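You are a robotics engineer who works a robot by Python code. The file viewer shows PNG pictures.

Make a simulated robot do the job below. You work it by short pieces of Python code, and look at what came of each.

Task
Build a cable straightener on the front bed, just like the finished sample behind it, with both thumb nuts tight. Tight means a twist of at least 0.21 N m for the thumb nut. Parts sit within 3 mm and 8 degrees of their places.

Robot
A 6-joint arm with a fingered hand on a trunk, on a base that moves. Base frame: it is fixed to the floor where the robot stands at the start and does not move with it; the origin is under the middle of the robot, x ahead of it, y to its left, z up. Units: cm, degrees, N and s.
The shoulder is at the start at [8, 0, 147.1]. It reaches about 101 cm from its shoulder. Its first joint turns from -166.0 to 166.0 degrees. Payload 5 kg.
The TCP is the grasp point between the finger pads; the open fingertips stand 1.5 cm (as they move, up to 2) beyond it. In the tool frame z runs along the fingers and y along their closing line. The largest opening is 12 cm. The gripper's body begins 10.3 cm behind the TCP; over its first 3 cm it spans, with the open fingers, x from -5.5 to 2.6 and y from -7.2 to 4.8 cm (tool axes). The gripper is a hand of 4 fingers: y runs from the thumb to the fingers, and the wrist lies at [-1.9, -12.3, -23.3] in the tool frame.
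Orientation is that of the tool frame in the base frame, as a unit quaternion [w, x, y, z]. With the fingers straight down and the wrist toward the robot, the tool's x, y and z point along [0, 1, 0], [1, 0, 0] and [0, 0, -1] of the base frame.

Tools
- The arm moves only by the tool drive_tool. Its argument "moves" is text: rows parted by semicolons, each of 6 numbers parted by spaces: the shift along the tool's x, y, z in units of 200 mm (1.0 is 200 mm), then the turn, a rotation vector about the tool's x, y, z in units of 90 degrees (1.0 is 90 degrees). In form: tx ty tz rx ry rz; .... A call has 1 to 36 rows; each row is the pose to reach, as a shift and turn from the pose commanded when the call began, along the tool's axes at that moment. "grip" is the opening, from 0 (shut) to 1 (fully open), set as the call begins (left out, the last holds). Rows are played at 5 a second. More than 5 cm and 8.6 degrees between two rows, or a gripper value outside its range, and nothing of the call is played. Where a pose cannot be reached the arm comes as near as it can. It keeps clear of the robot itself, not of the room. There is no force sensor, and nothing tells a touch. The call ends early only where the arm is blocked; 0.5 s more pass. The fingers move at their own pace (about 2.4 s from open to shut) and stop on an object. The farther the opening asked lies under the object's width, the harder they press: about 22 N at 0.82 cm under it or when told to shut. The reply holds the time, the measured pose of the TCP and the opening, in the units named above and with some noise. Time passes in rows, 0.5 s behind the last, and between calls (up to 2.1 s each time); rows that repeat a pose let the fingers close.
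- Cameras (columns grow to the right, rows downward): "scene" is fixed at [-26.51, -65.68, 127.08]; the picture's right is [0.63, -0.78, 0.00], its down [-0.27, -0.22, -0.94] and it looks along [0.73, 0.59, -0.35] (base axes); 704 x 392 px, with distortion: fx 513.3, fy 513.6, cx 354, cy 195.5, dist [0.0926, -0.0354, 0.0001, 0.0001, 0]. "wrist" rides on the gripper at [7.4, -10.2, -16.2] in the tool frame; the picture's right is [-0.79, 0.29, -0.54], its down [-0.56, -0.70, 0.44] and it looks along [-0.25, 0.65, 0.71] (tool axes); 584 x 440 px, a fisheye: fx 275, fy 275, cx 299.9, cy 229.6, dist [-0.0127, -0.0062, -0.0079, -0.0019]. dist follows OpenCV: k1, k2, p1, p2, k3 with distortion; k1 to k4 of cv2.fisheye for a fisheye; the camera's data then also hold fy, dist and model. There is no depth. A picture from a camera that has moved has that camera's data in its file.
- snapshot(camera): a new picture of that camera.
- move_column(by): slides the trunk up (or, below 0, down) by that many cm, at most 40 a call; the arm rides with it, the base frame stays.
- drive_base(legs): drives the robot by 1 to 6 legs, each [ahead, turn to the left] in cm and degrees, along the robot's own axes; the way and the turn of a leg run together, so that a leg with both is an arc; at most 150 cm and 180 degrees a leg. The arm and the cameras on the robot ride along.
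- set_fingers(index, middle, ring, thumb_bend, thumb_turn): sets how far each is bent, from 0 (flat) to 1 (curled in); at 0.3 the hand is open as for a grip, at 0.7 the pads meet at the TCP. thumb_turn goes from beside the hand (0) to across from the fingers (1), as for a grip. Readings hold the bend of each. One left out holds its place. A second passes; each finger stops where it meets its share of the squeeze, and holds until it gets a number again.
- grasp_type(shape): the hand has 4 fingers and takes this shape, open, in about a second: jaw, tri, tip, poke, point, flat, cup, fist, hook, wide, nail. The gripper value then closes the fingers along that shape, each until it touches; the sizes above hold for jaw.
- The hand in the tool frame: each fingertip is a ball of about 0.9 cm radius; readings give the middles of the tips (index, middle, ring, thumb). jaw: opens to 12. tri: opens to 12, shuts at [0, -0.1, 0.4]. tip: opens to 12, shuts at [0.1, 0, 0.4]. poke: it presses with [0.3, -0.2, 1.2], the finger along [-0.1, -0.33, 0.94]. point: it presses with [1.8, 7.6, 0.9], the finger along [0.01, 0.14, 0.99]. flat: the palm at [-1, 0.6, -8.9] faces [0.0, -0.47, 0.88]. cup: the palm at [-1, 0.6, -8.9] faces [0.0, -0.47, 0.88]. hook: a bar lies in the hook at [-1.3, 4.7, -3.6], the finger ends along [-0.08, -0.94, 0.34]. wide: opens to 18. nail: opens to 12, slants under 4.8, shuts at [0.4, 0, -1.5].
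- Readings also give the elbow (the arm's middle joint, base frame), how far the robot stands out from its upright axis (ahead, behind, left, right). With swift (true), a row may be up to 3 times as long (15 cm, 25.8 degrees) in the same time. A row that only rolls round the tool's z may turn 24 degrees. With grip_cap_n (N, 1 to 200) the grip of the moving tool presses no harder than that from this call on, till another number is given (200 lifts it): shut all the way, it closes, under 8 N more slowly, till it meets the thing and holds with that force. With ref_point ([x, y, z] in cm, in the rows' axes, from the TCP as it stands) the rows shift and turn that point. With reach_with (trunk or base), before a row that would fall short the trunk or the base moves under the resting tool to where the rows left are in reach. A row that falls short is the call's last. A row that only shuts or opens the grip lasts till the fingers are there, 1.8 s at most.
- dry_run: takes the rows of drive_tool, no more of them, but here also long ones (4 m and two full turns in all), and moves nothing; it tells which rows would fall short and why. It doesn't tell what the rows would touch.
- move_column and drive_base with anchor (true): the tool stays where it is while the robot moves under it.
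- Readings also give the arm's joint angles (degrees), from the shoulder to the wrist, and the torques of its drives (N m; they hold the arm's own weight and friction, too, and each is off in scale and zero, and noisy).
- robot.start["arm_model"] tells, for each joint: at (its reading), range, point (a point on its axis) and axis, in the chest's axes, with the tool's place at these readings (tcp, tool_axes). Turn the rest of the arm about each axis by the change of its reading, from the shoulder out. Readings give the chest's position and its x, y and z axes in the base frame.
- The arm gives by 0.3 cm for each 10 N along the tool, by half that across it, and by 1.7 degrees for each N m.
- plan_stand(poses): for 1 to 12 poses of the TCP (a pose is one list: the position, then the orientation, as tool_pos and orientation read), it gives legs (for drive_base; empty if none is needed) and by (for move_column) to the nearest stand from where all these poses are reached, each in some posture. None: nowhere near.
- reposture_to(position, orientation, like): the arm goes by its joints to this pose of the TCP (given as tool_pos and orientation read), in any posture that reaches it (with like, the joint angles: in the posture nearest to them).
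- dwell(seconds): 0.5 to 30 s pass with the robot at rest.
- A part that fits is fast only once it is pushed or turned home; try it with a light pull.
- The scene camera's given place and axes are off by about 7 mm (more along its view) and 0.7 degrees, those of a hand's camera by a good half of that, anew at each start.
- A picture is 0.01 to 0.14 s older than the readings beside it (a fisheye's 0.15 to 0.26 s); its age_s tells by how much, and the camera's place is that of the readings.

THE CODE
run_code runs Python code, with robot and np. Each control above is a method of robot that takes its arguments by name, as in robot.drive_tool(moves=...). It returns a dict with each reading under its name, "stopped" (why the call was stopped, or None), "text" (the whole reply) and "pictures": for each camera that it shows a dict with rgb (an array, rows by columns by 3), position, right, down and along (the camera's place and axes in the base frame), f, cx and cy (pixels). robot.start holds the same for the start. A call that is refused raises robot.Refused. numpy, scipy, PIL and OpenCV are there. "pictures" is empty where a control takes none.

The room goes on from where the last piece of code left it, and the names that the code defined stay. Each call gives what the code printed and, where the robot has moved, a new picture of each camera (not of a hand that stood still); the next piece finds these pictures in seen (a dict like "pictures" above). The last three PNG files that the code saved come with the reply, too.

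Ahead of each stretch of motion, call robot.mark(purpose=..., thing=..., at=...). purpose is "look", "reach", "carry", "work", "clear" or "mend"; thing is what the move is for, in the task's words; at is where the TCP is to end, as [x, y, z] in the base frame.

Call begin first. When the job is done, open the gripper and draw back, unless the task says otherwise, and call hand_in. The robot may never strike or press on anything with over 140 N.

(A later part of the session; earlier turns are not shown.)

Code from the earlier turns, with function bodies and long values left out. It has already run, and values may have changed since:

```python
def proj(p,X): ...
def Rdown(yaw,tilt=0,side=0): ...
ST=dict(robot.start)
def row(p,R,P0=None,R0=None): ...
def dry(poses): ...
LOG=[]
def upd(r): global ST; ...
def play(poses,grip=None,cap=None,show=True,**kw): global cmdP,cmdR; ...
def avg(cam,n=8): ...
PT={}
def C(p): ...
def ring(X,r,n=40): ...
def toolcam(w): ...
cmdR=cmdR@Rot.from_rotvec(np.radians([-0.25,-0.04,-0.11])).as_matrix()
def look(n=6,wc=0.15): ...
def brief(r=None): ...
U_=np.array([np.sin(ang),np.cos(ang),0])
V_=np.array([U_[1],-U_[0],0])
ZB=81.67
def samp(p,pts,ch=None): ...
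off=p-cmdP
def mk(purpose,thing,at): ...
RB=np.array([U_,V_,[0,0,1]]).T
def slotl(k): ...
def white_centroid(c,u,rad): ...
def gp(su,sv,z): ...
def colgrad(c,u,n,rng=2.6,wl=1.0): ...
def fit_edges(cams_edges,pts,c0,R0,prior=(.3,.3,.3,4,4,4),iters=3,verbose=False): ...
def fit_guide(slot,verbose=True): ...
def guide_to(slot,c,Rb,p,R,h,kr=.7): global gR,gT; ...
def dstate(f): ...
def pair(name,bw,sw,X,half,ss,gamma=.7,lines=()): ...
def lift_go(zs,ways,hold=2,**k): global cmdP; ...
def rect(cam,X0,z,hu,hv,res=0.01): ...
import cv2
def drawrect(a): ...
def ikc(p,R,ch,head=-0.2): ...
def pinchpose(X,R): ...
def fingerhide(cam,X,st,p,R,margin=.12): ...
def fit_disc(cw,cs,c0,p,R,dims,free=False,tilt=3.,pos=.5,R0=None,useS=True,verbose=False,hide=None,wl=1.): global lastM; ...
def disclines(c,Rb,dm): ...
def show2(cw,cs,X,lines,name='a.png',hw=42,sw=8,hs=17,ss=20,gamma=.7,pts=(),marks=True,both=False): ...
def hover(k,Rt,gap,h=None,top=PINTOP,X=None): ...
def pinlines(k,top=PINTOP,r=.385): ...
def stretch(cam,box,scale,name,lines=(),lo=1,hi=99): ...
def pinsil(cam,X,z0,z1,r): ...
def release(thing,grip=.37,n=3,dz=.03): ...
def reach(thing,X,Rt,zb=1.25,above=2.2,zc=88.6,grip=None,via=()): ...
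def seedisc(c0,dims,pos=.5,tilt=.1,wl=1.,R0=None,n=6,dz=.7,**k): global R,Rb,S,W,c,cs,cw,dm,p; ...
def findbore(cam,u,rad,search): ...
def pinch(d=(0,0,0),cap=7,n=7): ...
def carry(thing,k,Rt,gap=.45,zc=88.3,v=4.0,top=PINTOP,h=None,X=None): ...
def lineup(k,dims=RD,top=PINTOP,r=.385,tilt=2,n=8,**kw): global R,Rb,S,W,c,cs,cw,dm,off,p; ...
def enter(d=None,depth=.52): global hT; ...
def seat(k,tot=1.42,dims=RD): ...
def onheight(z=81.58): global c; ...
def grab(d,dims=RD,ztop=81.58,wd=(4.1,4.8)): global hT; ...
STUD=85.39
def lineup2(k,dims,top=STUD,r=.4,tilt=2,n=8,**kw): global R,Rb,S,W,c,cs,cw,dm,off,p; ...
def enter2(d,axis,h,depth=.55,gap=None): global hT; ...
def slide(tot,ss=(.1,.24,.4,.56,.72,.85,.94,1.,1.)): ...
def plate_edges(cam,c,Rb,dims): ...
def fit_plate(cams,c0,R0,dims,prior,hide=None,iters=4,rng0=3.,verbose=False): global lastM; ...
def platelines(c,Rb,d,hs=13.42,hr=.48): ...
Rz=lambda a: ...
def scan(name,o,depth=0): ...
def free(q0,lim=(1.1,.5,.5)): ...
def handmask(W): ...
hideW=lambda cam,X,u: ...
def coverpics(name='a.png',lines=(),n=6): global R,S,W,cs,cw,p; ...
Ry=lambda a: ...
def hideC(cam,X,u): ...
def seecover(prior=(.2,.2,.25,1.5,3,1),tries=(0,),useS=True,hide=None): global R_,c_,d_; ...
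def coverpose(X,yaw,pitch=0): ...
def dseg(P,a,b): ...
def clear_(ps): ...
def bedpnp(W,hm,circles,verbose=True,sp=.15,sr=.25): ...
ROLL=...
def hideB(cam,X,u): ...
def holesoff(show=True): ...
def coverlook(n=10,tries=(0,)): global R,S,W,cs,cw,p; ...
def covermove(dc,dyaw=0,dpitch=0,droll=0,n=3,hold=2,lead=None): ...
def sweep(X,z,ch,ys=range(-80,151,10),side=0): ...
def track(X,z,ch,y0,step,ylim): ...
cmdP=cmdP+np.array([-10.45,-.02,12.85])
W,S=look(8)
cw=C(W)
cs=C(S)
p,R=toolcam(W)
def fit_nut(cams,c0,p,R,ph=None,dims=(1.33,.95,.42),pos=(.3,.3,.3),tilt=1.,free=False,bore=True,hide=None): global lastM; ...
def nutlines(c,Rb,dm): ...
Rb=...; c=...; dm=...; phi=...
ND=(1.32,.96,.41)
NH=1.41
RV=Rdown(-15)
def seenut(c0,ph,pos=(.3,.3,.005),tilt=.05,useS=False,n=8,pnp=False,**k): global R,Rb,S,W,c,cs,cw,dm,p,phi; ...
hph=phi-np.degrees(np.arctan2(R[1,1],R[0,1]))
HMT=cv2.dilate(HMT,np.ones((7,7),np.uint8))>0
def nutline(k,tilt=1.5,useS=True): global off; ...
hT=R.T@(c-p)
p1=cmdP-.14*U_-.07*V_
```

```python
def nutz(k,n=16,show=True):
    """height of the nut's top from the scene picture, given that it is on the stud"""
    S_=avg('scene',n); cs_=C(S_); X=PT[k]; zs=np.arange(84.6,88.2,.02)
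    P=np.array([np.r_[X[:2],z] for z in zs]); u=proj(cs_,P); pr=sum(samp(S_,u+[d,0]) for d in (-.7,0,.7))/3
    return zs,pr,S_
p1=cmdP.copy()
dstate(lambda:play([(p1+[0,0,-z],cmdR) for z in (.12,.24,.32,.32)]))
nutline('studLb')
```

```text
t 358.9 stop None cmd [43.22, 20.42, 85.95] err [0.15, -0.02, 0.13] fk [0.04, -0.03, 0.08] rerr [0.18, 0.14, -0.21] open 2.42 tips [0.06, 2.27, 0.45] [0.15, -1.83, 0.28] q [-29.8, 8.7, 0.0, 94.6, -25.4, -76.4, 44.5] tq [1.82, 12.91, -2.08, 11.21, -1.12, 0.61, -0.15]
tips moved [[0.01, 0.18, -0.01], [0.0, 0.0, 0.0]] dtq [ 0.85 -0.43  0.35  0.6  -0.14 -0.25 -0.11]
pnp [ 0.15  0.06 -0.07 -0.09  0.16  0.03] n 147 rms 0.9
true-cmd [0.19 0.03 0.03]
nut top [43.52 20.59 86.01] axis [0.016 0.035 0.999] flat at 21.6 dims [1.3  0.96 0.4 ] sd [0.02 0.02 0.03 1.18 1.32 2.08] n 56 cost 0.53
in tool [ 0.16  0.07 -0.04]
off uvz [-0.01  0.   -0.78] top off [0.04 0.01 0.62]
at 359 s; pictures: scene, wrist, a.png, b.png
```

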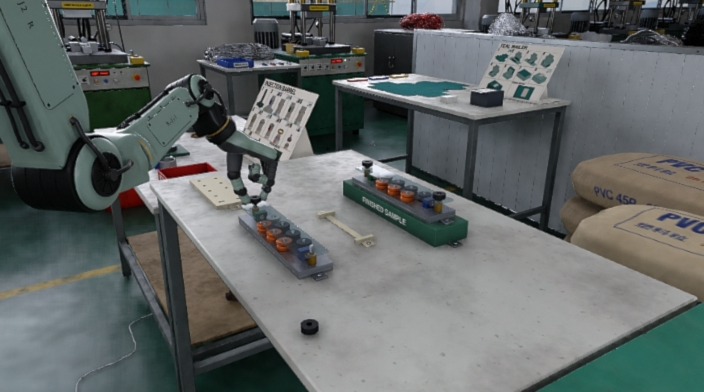

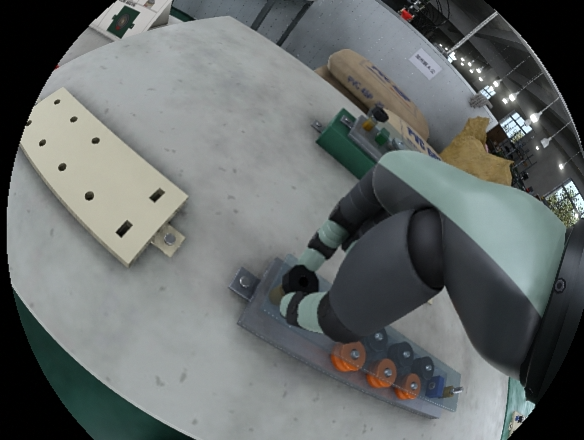

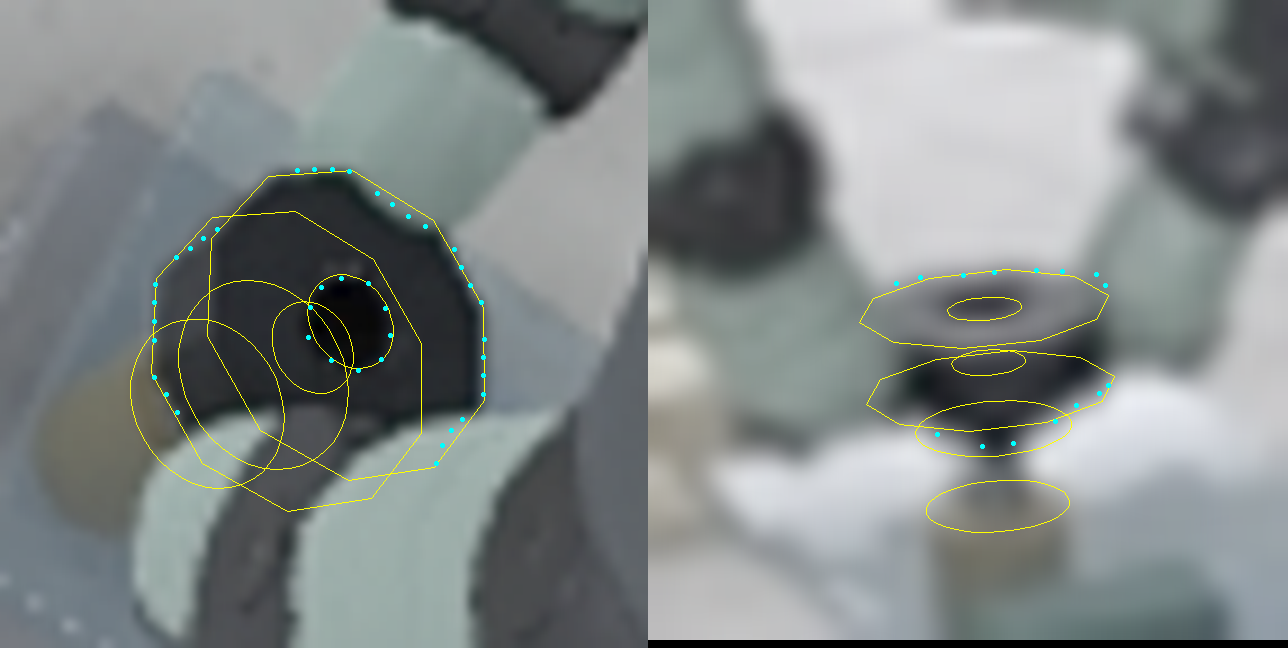

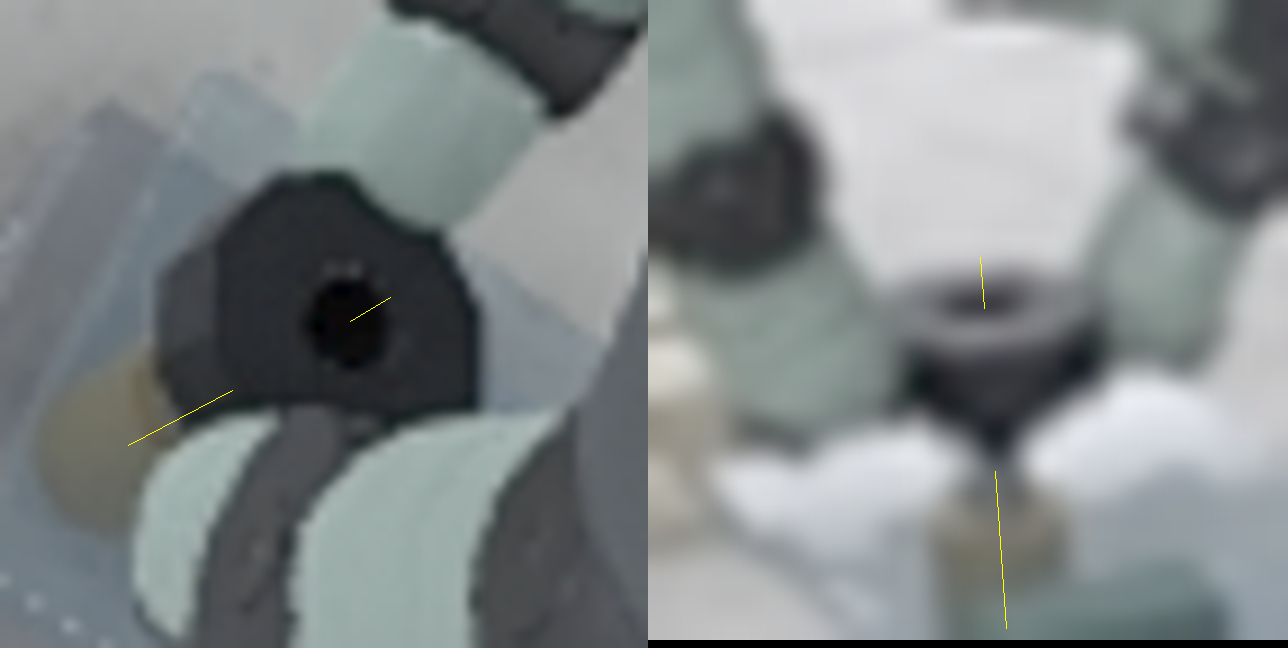

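```python
p1=cmdP.copy()
dstate(lambda:play([(p1+[0,0,-z],cmdR) for z in (.12,.24,.33,.33)]))
nutline('studLb')
```

```text
t 360.0 stop None cmd [43.22, 20.42, 85.62] err [0.04, 0.13, 0.36] fk [0.08, 0.0, 0.38] rerr [0.04, 0.32, -0.21] open 2.42 tips [0.06, 2.27, 0.45] [0.15, -1.83, 0.28] q [-29.8, 8.7, 0.0, 94.5, -25.4, -76.2, 44.6] tq [1.46, 11.12, -1.88, 9.42, -1.06, 0.26, -0.12]
tips moved [[0.0, 0.0, 0.0], [0.0, 0.0, 0.0]] dtq [-0.36 -1.79  0.2  -1.79  0.06 -0.35  0.03]
pnp [ 0.13 -0.05 -0.17 -0.27  0.08 -0.06] n 147 rms 0.85
true-cmd [ 0.18 -0.06  0.22]
nut top [43.47 20.56 86.01] axis [0.018 0.018 1.   ] flat at 20.3 dims [1.29 0.96 0.4 ] sd [0.02 0.02 0.03 1.04 1.38 1.99] n 54 cost 0.52
in tool [ 0.21  0.01 -0.17]
off uvz [-0.04 -0.04 -0.79] top off [-0.   -0.03  0.62]
at 360 s; pictures: scene, wrist, a.png, b.png
```

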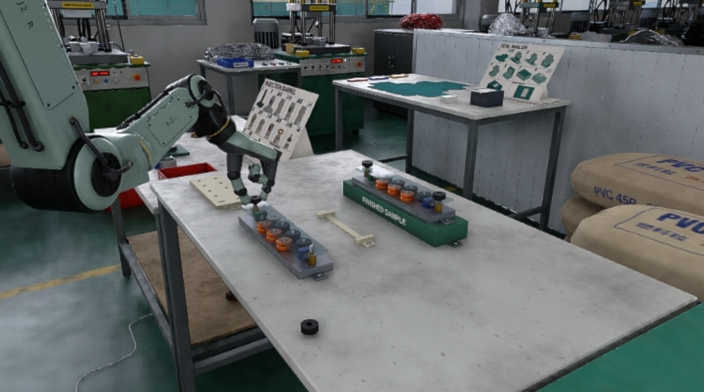

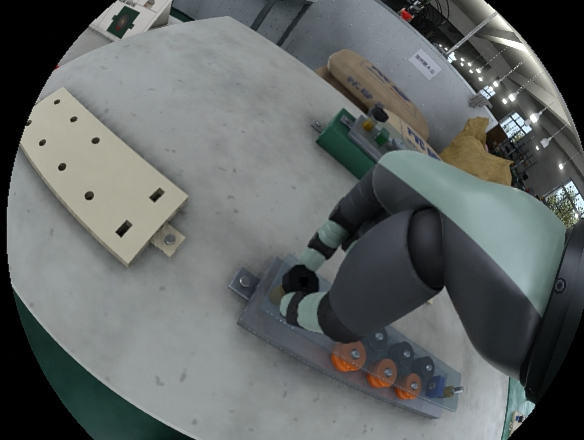

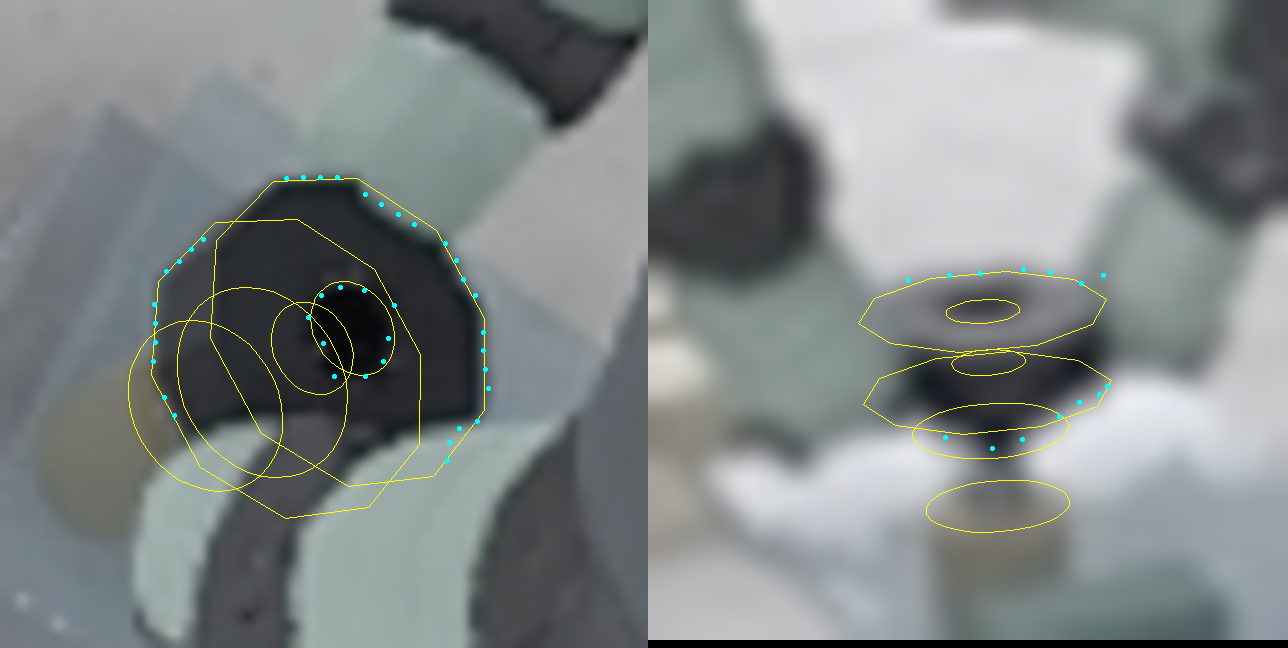

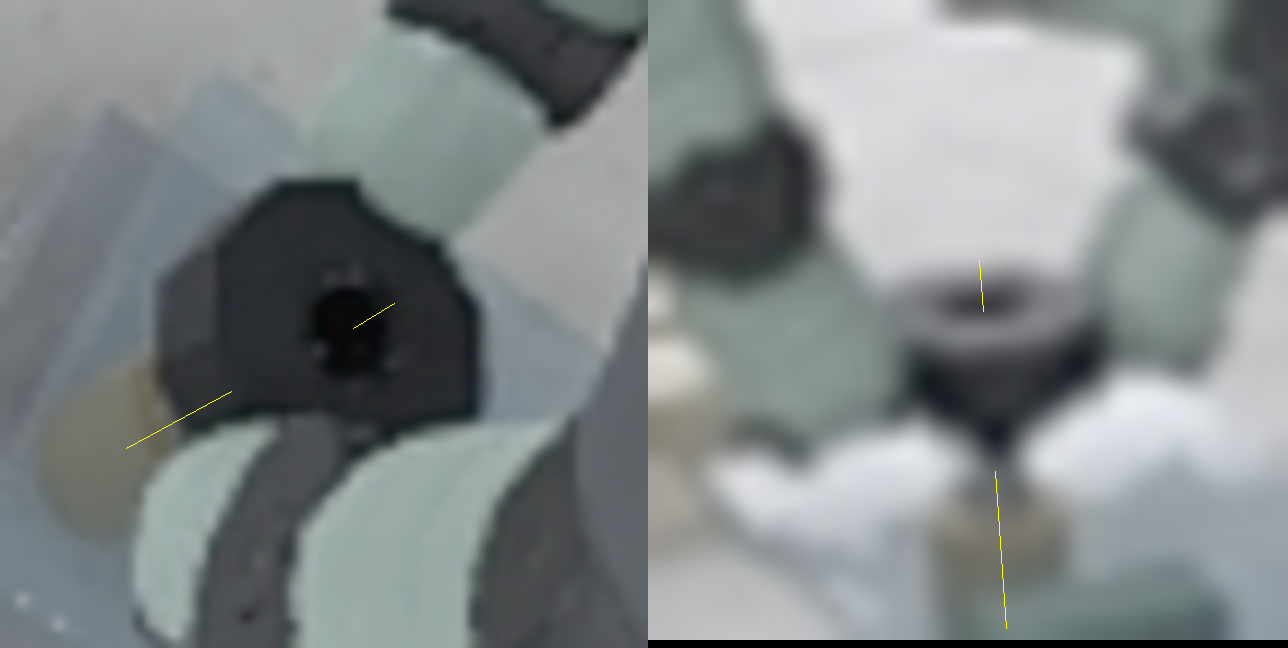

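```python
def yawnow(): return np.degrees(np.arctan2(cmdR[1,1],cmdR[0,1]))
E=np.array([.08,.03,0])
AX=cmdP+cmdR@E
def turnrows(y0,y1,z0,z1,w=8.4,e=None):
    e=E if e is None else e; n=max(1,int(np.ceil(abs(y1-y0)/w)))
    while True:
        k=np.arange(n); wt=np.minimum(1,np.minimum((k+1)/2.,(n-k)/2.)); st=wt/wt.sum()
        if st.max()*abs(y1-y0)<=w+1e-6: break
        n+=1
    return [(np.r_[(AX-Rdown(y0+s*(y1-y0))@e)[:2],z0+s*(z1-z0)],Rdown(y0+s*(y1-y0))) for s in np.cumsum(st)]
ps=turnrows(-15,-92,cmdP[2]+.03,cmdP[2]-.02); print(len(ps),dry(ps).get('would fall short'))
mk('work','thumb nut',cmdP)
dstate(lambda:play(ps+[ps[-1]]))
hph=2.0
nutline('studLb')
```

```text
11 None
t 362.7 stop None cmd [43.19, 20.53, 85.6] err [0.15, 0.0, 0.38] fk [-0.03, 0.0, 0.39] rerr [0.35, 0.11, -0.28] open 2.55 tips [0.08, 1.94, 0.42] [0.07, -2.07, 0.33] q [-34.1, 32.1, 0.0, 58.8, -31.5, -111.2, 119.3] tq [1.46, 16.7, -1.99, 7.17, -1.29, -1.84, -0.15]
tips moved [[0.02, -0.33, -0.03], [-0.08, -0.24, 0.05]] dtq [ 0.    5.58 -0.11 -2.25 -0.23 -2.1  -0.03]
pnp [-0.05 -0.04 -0.06  0.02  0.04  0.13] n 29 rms 0.52
true-cmd [ 0.   -0.04  0.28]
nut top [43.44 20.58 85.97] axis [-0.007 -0.01   1.   ] flat at 22.7 dims [1.32 0.96 0.46] sd [0.02 0.02 0.03 1.1  1.03 1.97] n 52 cost 0.53
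in tool [ 0.24 -0.1  -0.09]
off uvz [ 0.02 -0.06 -0.83] top off [ 0.01 -0.06  0.58]
at 363 s; pictures: scene, wrist, a.png, b.png
```

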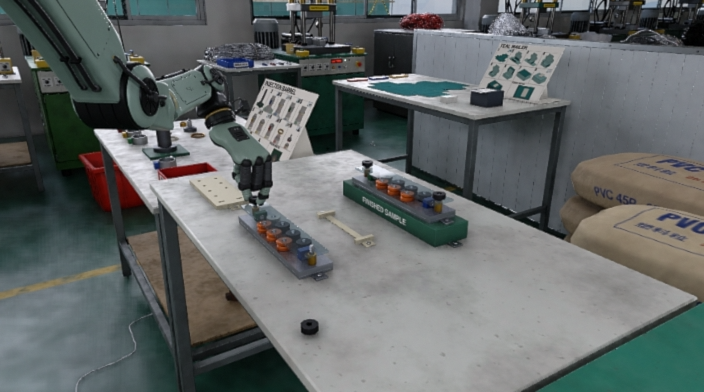

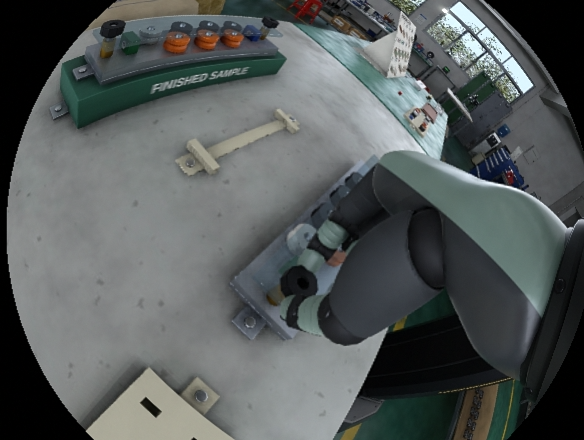

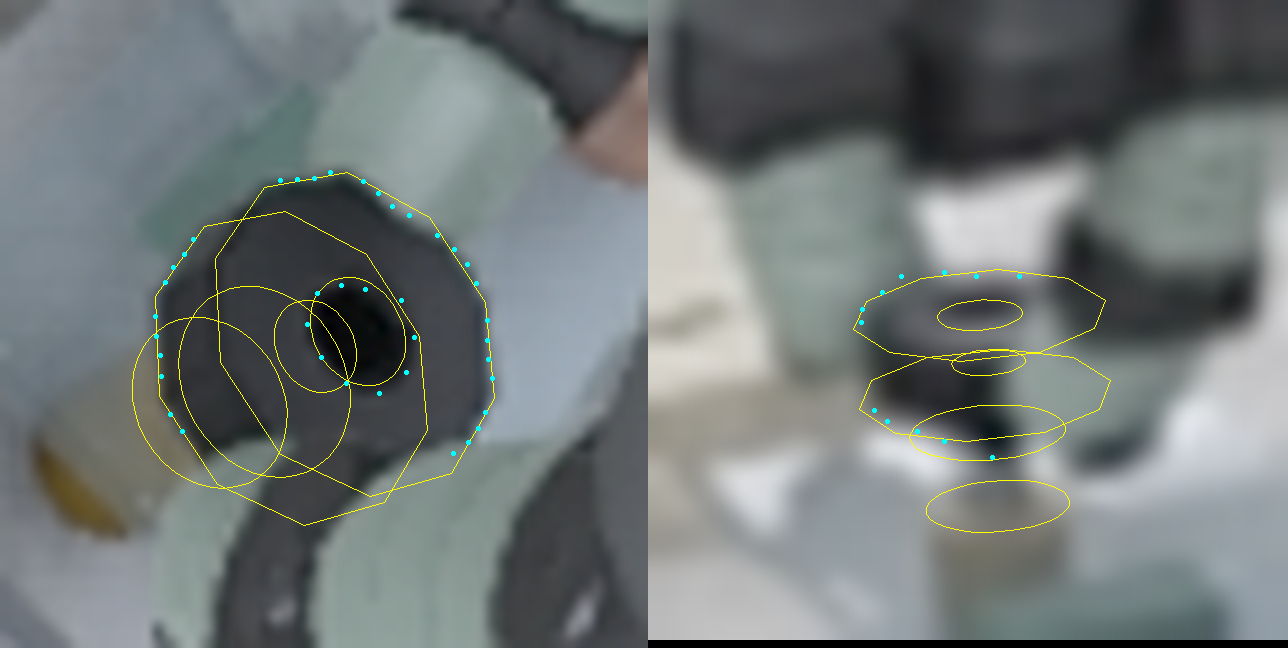

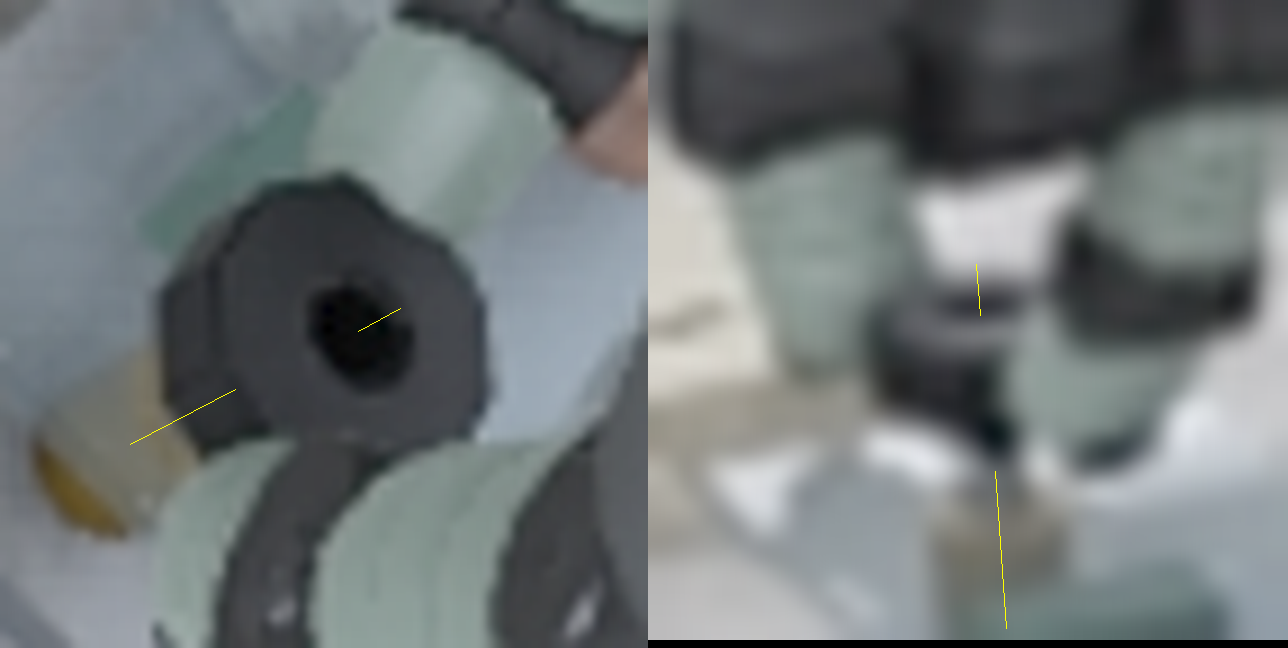

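```python
AX=np.array([43.40,20.57,0]); E=np.zeros(3)
def rollrows(y0,y1,z,w):
    n=max(1,int(np.ceil(abs(y1-y0)/w)))
    while True:
        k=np.arange(n); wt=np.minimum(1,np.minimum((k+1)/2.5,(n-k)/2.5)); st=wt/wt.sum()
        if st.max()*abs(y1-y0)<=w+1e-6: break
        n+=1
    return [(np.r_[AX[:2],z],Rdown(y0+s*(y1-y0))) for s in np.cumsum(st)]
_row0=row
def playroll(y0,seq,grip=None,cap=None,hold=0,show=True):
    """seq: list of (yaw,z); rows as shift + roll, so that rolls over 180 degrees keep their sense"""
    global cmdP,cmdR
    rows=[]
    for y,z in seq+[seq[-1]]*hold:
        t=cmdR.T@(np.r_[AX[:2],z]-cmdP)/20; rows.append('%.5f %.5f %.5f 0 0 %.5f'%(*t,-(y-y0)/90))
    return '; '.join(rows)
ps=[(np.r_[cmdP[:2],85.85],cmdR),(np.r_[AX[:2],85.95],cmdR)]+rollrows(-92,128,85.95,20)
print(len(ps)); d=dry(ps); print(d['text']); print(row(*ps[-1]),'|',row(*ps[-5]))
print(ST["joints allow a turn about the tool's z of"])
mv=playroll(-92,[(-92,85.95)]+[(y,85.95) for y in np.linspace(-72,128,11)]); print(mv[-120:]); print(robot.dry_run(moves=mv)['text'])
```

```text
15
would fall short: row 13, 14, 15 (row 13: joint 6 at its end (1 is at the shoulder); short by 0.2 cm and 111.0 degrees; another posture of the arm reaches the last pose; with reach_with the robot looks for a place from which the rows are in reach)
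fingertips at the last pose, as now bent (base frame): [[42.1, 22.1, 85.8], [44.4, 21.0, 93.2], [46.3, 22.2, 94.0], [44.7, 19.0, 85.9]]
0.01019 -0.00257 -0.01773 0.00000 0.00000 1.55556 | 0.01019 -0.00257 -0.01773 -0.00000 -0.00000 -1.75828
[50.0, -250.0]
; 0.01019 -0.00257 -0.01773 0 0 -2.00000; 0.01019 -0.00257 -0.01773 0 0 -2.22222; 0.01019 -0.00257 -0.01773 0 0 -2.44444
every row is in reach
fingertips at the last pose, as now bent (base frame): [[42.1, 22.1, 85.8], [44.4, 21.0, 93.2], [46.3, 22.2, 94.0], [44.7, 19.0, 85.9]]
at 363 s; pictures: scene, wrist
```

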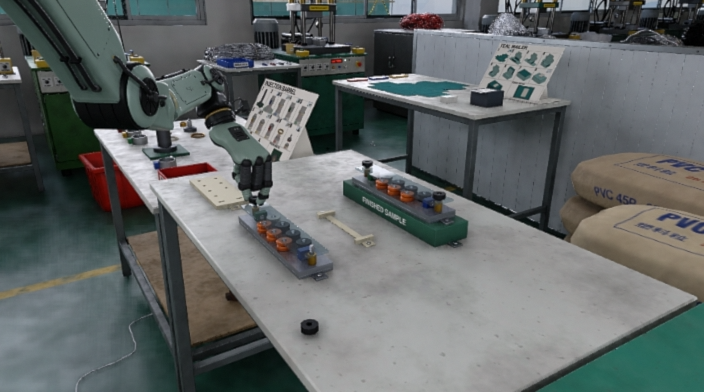

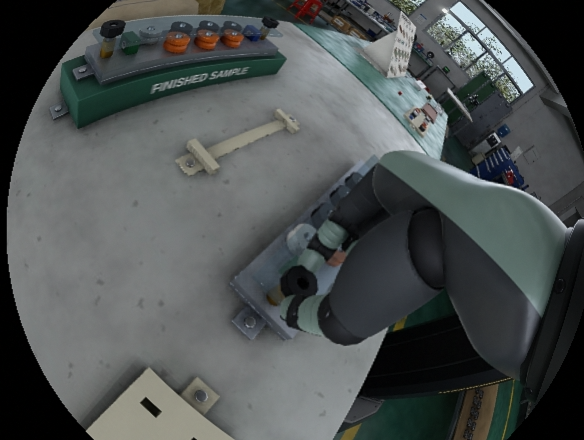

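```python
CY=-92.
def ease(y0,y1,w,e=2.5):
    n=max(1,int(np.ceil(abs(y1-y0)/w)))
    while True:
        k=np.arange(n); wt=np.minimum(1,np.minimum((k+1)/e,(n-k)/e)); st=wt/wt.sum()
        if st.max()*abs(y1-y0)<=w+1e-6: break
        n+=1
    return list(y0+np.cumsum(st)*(y1-y0))
def roll(seq,grip=None,cap=None,hold=0,show=True):
    """seq: (yaw,z) about the axis AX; the turn is not wrapped"""
    global cmdP,cmdR,CY
    rows=[]
    for y,z in seq+[seq[-1]]*hold:
        t=cmdR.T@(np.r_[AX[:2],z]-cmdP)/20; rows.append('%.5f %.5f %.5f 0 0 %.5f'%(*t,-(y-CY)/90))
    a=dict(moves='; '.join(rows)); d=robot.dry_run(**a); assert not d.get('would fall short'),d['text']
    if grip is not None: a['grip']=float(grip)
    if cap is not None: a['grip_cap_n']=cap
    r=upd(robot.drive_tool(**a)); CY=seq[-1][0]; cmdP=np.r_[AX[:2],seq[-1][1]]; cmdR=Rdown(CY)
    LOG.append((cmdP.copy(),cmdR.copy(),{k:v for k,v in r.items() if k!='pictures'}))
    if show: brief(r)
    if r['stopped']: print('STOPPED:',r['text'])
    return r
def seeon(k,ztop,ph=None,n=6):
    """nut on stud k, seen from the hand"""
    global W,S,cw,cs,p,R,c,Rb,dm,phi
    W,S=look(n); cw=C(W); cs=C(S); p,R=toolcam(W)
    c,Rb,dm,phi=fit_nut([cw],np.r_[PT[k][:2],ztop],p,R,ph=ph,dims=ND,pos=(.3,.3,.005),tilt=.3)
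    show2(cw,cs,c-[0,0,.6],nutlines(c,Rb,dm),hw=33,sw=10,hs=15,ss=22,gamma=.6)
    print('in tool',(R.T@(c-p)).round(2),'nut-tcp world',(c-p).round(2),'flat vs hand',round((phi-CY+18)%36-18,1))
mk('work','thumb nut',np.r_[AX[:2],85.95])
roll([(-92,85.95),(-92,85.95)]+[(y,85.95) for y in ease(-92,129,20)],grip=.32,hold=2)
seeon('studLb',86.0)
```

```text
t 366.8 stop None cmd [43.4, 20.57, 85.95] err [-0.09, 0.05, 0.3] fk [-0.13, 0.12, 0.29] rerr [-0.43, -0.15, -0.41] open 4.0 tips [0.14, 2.82, 0.38] [0.05, -2.86, 0.38] q [-11.8, 36.7, 0.0, 50.9, 33.8, -104.4, -114.3] tq [0.93, 22.57, -2.23, 9.44, 0.93, -0.53, -0.01]
nut top [43.58 20.49 86.  ] axis [0.    0.001 1.   ] flat at 23.8 dims [1.33 0.96 0.43] sd [0.01 0.01 0.01 0.3  0.29 1.56] n 42 cost 0.32
in tool [-0.08 -0.3   0.2 ] nut-tcp world [ 0.26 -0.18 -0.21] flat vs hand 2.8
at 367 s; pictures: scene, wrist, a.png
```

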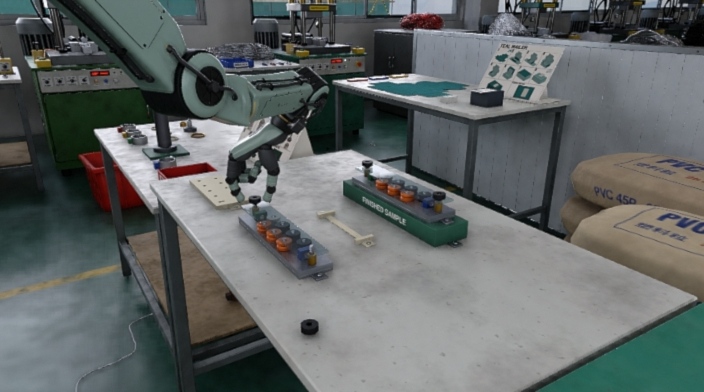

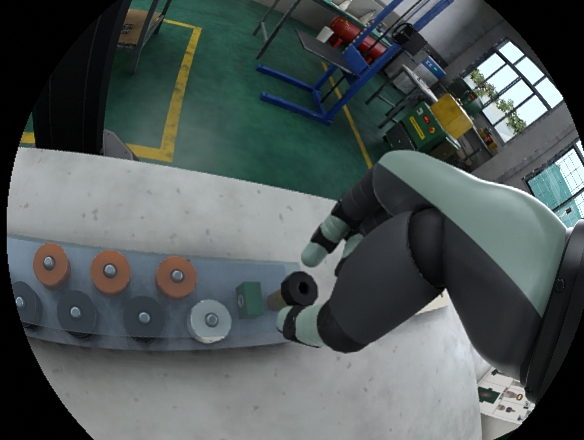

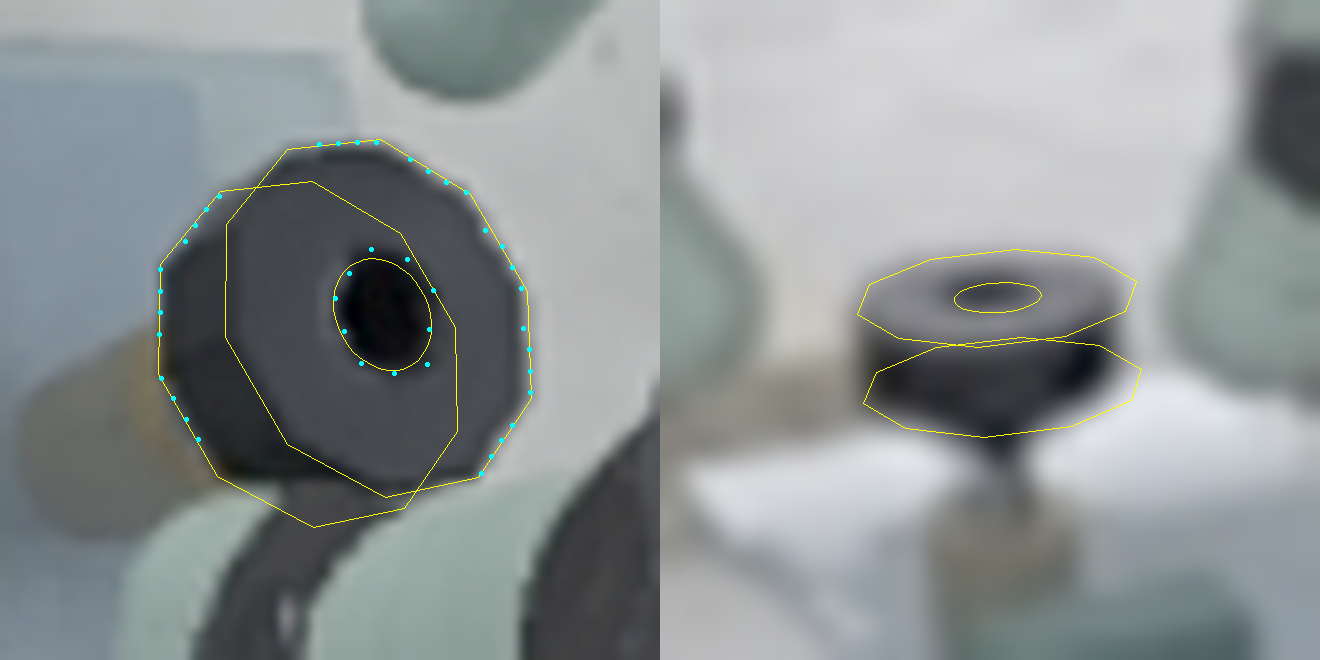

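```python
print({k:v for k,v in ST.items() if k not in('pictures','text')})
seeon('studLb',85.98,ph=23.5)
print(p, c)
```

```text
{'stopped': None, 'time_s': 366.8, 'tool_pos': [43.31, 20.62, 86.25], 'orientation': [0.0, -0.337, 0.941, 0.004], 'opening': 4.0, 'shape': 'tip', 'bend': [0.57, 0.93, 0.95, 0.57, 1.0], 'fingertips': [[0.14, 2.82, 0.38], [-1.16, -0.41, -5.57], [-3.34, -0.78, -6.51], [0.05, -2.86, 0.38]], 'joint angles': [-11.8, 36.7, 0.0, 50.9, 33.8, -104.4, -114.3], 'joint torques': [0.93, 22.57, -2.23, 9.44, 0.93, -0.53, -0.01], 'elbow': [19.48, 5.57, 115.13], "joints allow a turn about the tool's z of": [270.0, -30.0], 'trunk travel left (down, up)': [-73.0, 11.0], 'robot x, y, heading': [-15.35, 0.26, -0.3], 'stands out': [73.5, 29.6, 33.8, 33.8], 'chest position': [-15.39, 0.11, 145.04], 'chest axes': [[1.0, -0.0058, 0.0], [0.0058, 1.0, 0.0002], [0.0, -0.0002, 1.0]]}
nut top [43.58 20.51 85.98] axis [-0.     0.001  1.   ] flat at 24.1 dims [1.32 0.96 0.43] sd [0.01 0.01 0.   0.31 0.3  1.52] n 43 cost 0.32
in tool [-0.09 -0.29  0.22] nut-tcp world [ 0.25 -0.17 -0.23] flat vs hand 3.1
[43.323 20.673 86.207] [43.576 20.507 85.98 ]
at 367 s; pictures: a.png
```

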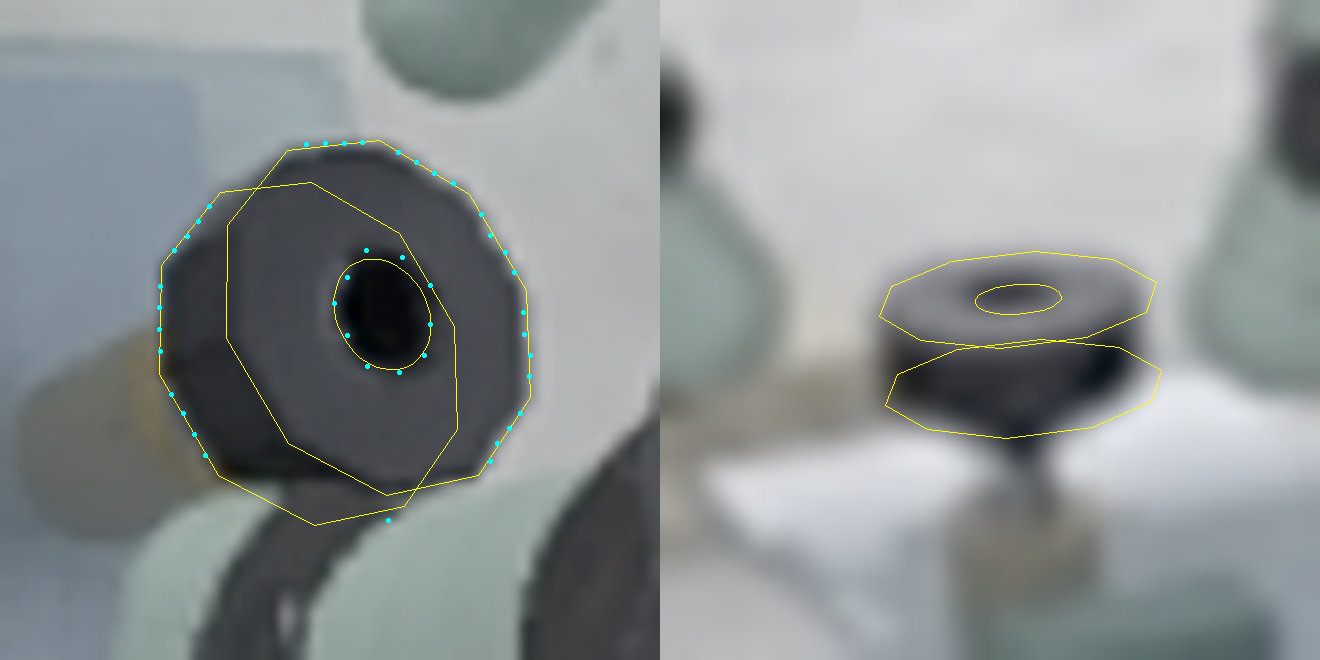

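```python
AX=np.array([43.50,20.50,0.])
mk('work','thumb nut',np.r_[AX[:2],85.7])
play([(np.r_[AX[:2],85.76],Rdown(129))]*5,grip=0,cap=7)
ys=ease(129,-123,22)
print(len(ys))
seq=[(y,85.76-0.05*(129-y)/252) for y in ys]
try:
    roll(seq)
except robot.Refused as e:
    print('refused',e)
seeon('studLb',85.87,ph=(24-252)%36)
```

```text
t 368.2 stop None cmd [43.5, 20.5, 85.76] err [-0.07, 0.14, 0.26] fk [-0.17, 0.16, 0.18] rerr [-0.5, -0.3, -0.15] open 2.17 tips [0.16, 1.75, 0.49] [0.03, -2.2, 0.34] q [-11.8, 36.9, 0.0, 50.1, 33.6, -103.9, -114.5] tq [1.38, 22.57, -2.21, 8.63, 0.86, -0.73, -0.01]
14
t 372.0 stop None cmd [43.5, 20.5, 85.71] err [-0.01, 0.06, 0.34] fk [0.07, 0.04, 0.38] rerr [0.19, -0.17, -0.12] open 2.22 tips [0.09, 1.91, 0.53] [0.02, -2.12, 0.29] q [-30.0, 44.8, 0.0, 35.5, -17.4, -112.9, 150.3] tq [0.8, 24.52, -2.06, 8.82, -0.43, -1.24, -0.04]
nut top [43.52 20.58 85.87] axis [ 0.002 -0.001  1.   ] flat at 26.1 dims [1.33 0.96 0.41] sd [0.01 0.01 0.01 0.3  0.31 1.92] n 38 cost 0.57
in tool [-0.06 -0.04  0.13] nut-tcp world [-0.03  0.06 -0.13] flat vs hand 5.1
at 372 s; pictures: scene, wrist, a.png
```

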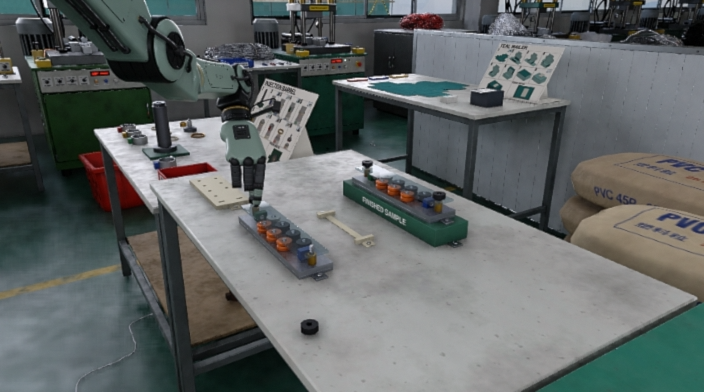

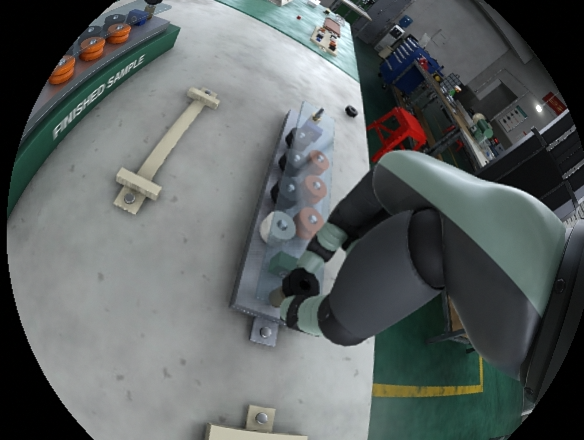

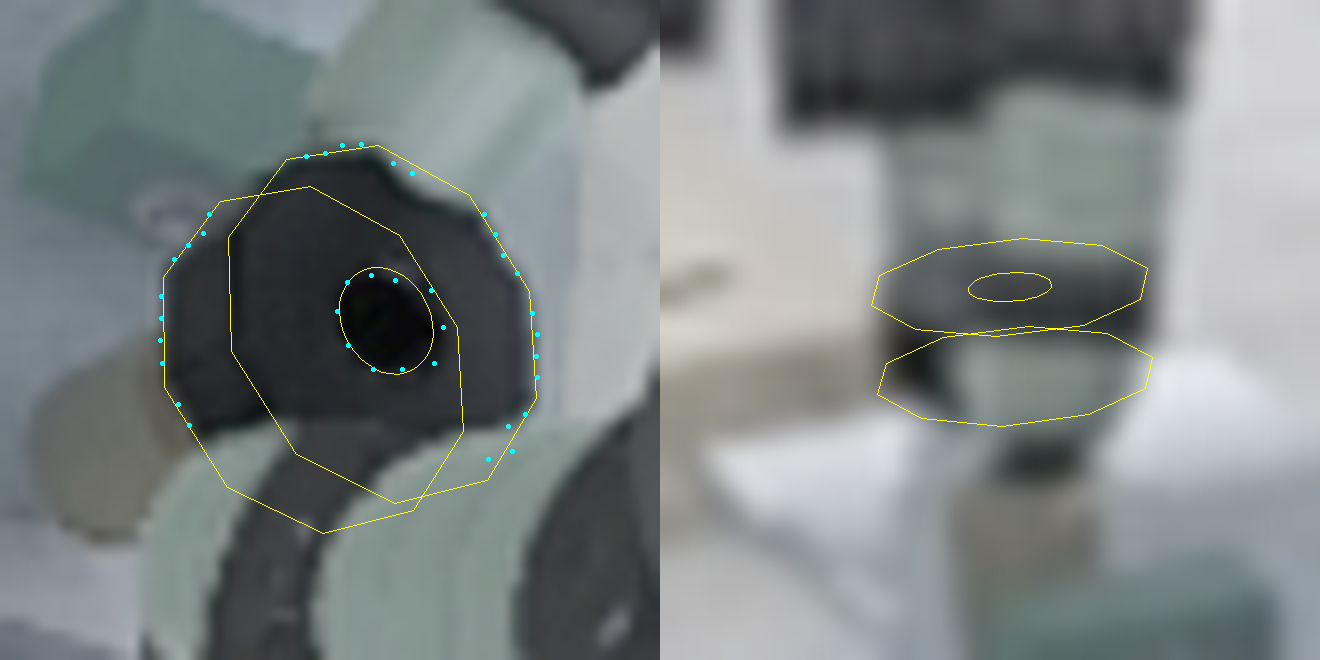

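```python
def back(y1,z,g=.32):
    mk('work','thumb nut',np.r_[AX[:2],z])
    z0=cmdP[2]; ys=ease(CY,y1,23)
    return roll([(CY,z0)]*2+[(y,z0+(z-z0)*(i+1)/len(ys)) for i,y in enumerate(ys)],grip=g)
back(129,85.68)
seeon('studLb',85.85,ph=24)
```

```text
t 377.2 stop None cmd [43.5, 20.5, 85.68] err [-0.06, 0.09, 0.21] fk [-0.05, 0.14, 0.34] rerr [-0.65, -0.23, -0.26] open 3.88 tips [0.01, 2.84, 0.51] [-0.06, -2.82, 0.27] q [-11.7, 36.9, 0.0, 50.0, 33.8, -103.8, -114.8] tq [1.03, 22.71, -2.08, 8.93, 0.88, -0.65, -0.01]
nut top [43.56 20.69 85.85] axis [0. 0. 1.] flat at 28.0 dims [1.33 0.97 0.46] sd [0.01 0.01 0.01 0.29 0.29 1.5 ] n 45 cost 0.38
in tool [-0.13 -0.02  0.05] nut-tcp world [ 0.12  0.07 -0.05] flat vs hand 7.0
at 377 s; pictures: scene, wrist, a.png
```

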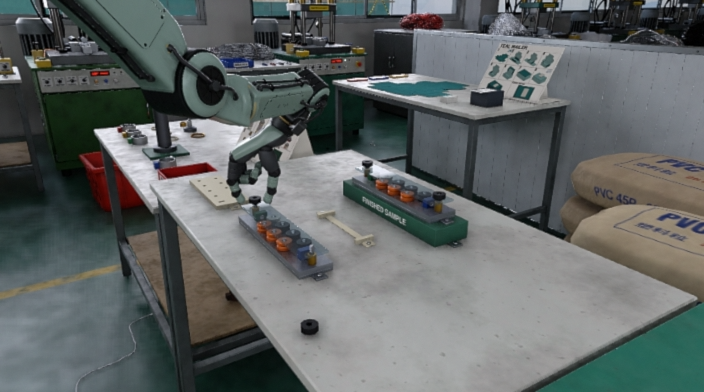

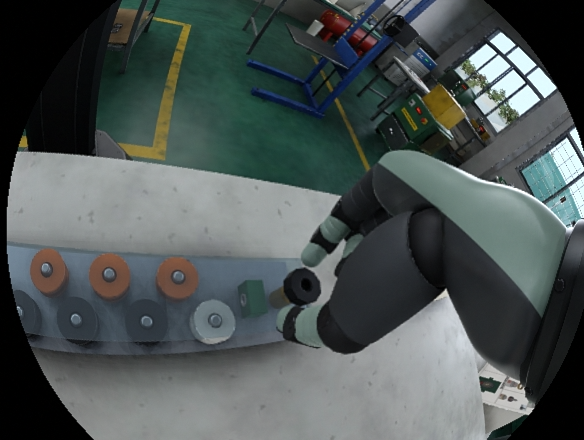

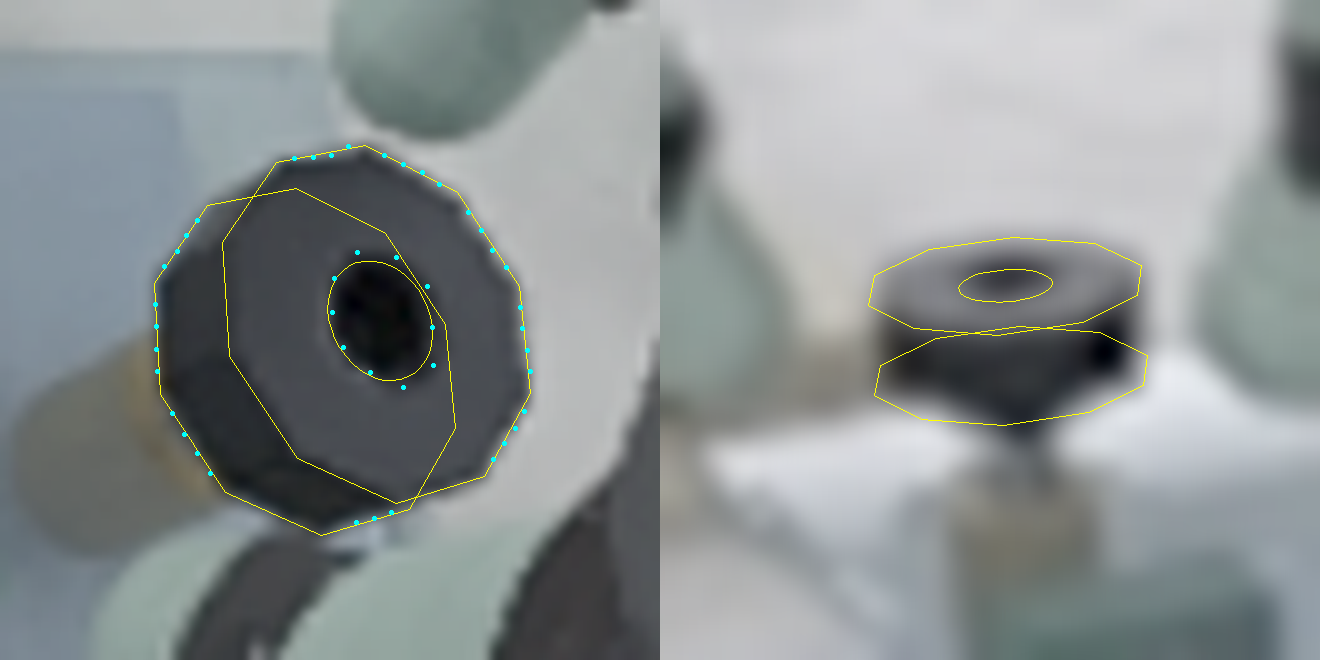

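```python
SS=[S['rgb'].astype(float) if isinstance(S,dict) else None]
def stroke(y0,y1,z0,z1,cap=7,w=22,n=4):
    mk('work','thumb nut',np.r_[AX[:2],z1])
    roll([(y0,z0)]*n,grip=0,cap=cap,show=False); brief()
    ys=ease(y0,y1,w)
    return roll([(y,z0+(z1-z0)*(y0-y)/(y0-y1)) for y in ys])
stroke(134,-136,85.62,85.52)
seeon('studLb',85.73,ph=(28-270)%36)
```

```text
t 378.5 stop None cmd [43.5, 20.5, 85.62] err [-0.15, 0.12, 0.29] fk [0.01, 0.14, 0.33] rerr [-0.53, -0.21, 0.06] open 2.45 tips [0.12, 1.86, 0.58] [-0.01, -2.24, 0.34] q [-12.3, 39.0, 0.0, 46.0, 32.4, -104.4, -119.3] tq [1.3, 24.1, -1.44, 9.16, 0.95, -0.63, -0.06]
t 382.7 stop None cmd [43.5, 20.5, 85.52] err [-0.05, -0.03, 0.31] fk [0.04, 0.06, 0.44] rerr [-0.04, -0.11, -0.1] open 2.35 tips [0.12, 1.86, 0.58] [0.13, -2.35, 0.3] q [-27.9, 52.6, 0.0, 19.2, -10.2, -107.4, 163.5] tq [-0.77, 24.4, -1.83, 7.58, 0.32, -0.97, -0.11]
nut top [43.49 20.67 85.73] axis [ 0.003 -0.001  1.   ] flat at 3.1 dims [1.33 0.97 0.42] sd [0.01 0.01 0.01 0.31 0.36 1.82] n 39 cost 0.47
in tool [-0.1  -0.09  0.11] nut-tcp world [-0.01  0.13 -0.11] flat vs hand -4.9
at 383 s; pictures: scene, wrist, a.png
```

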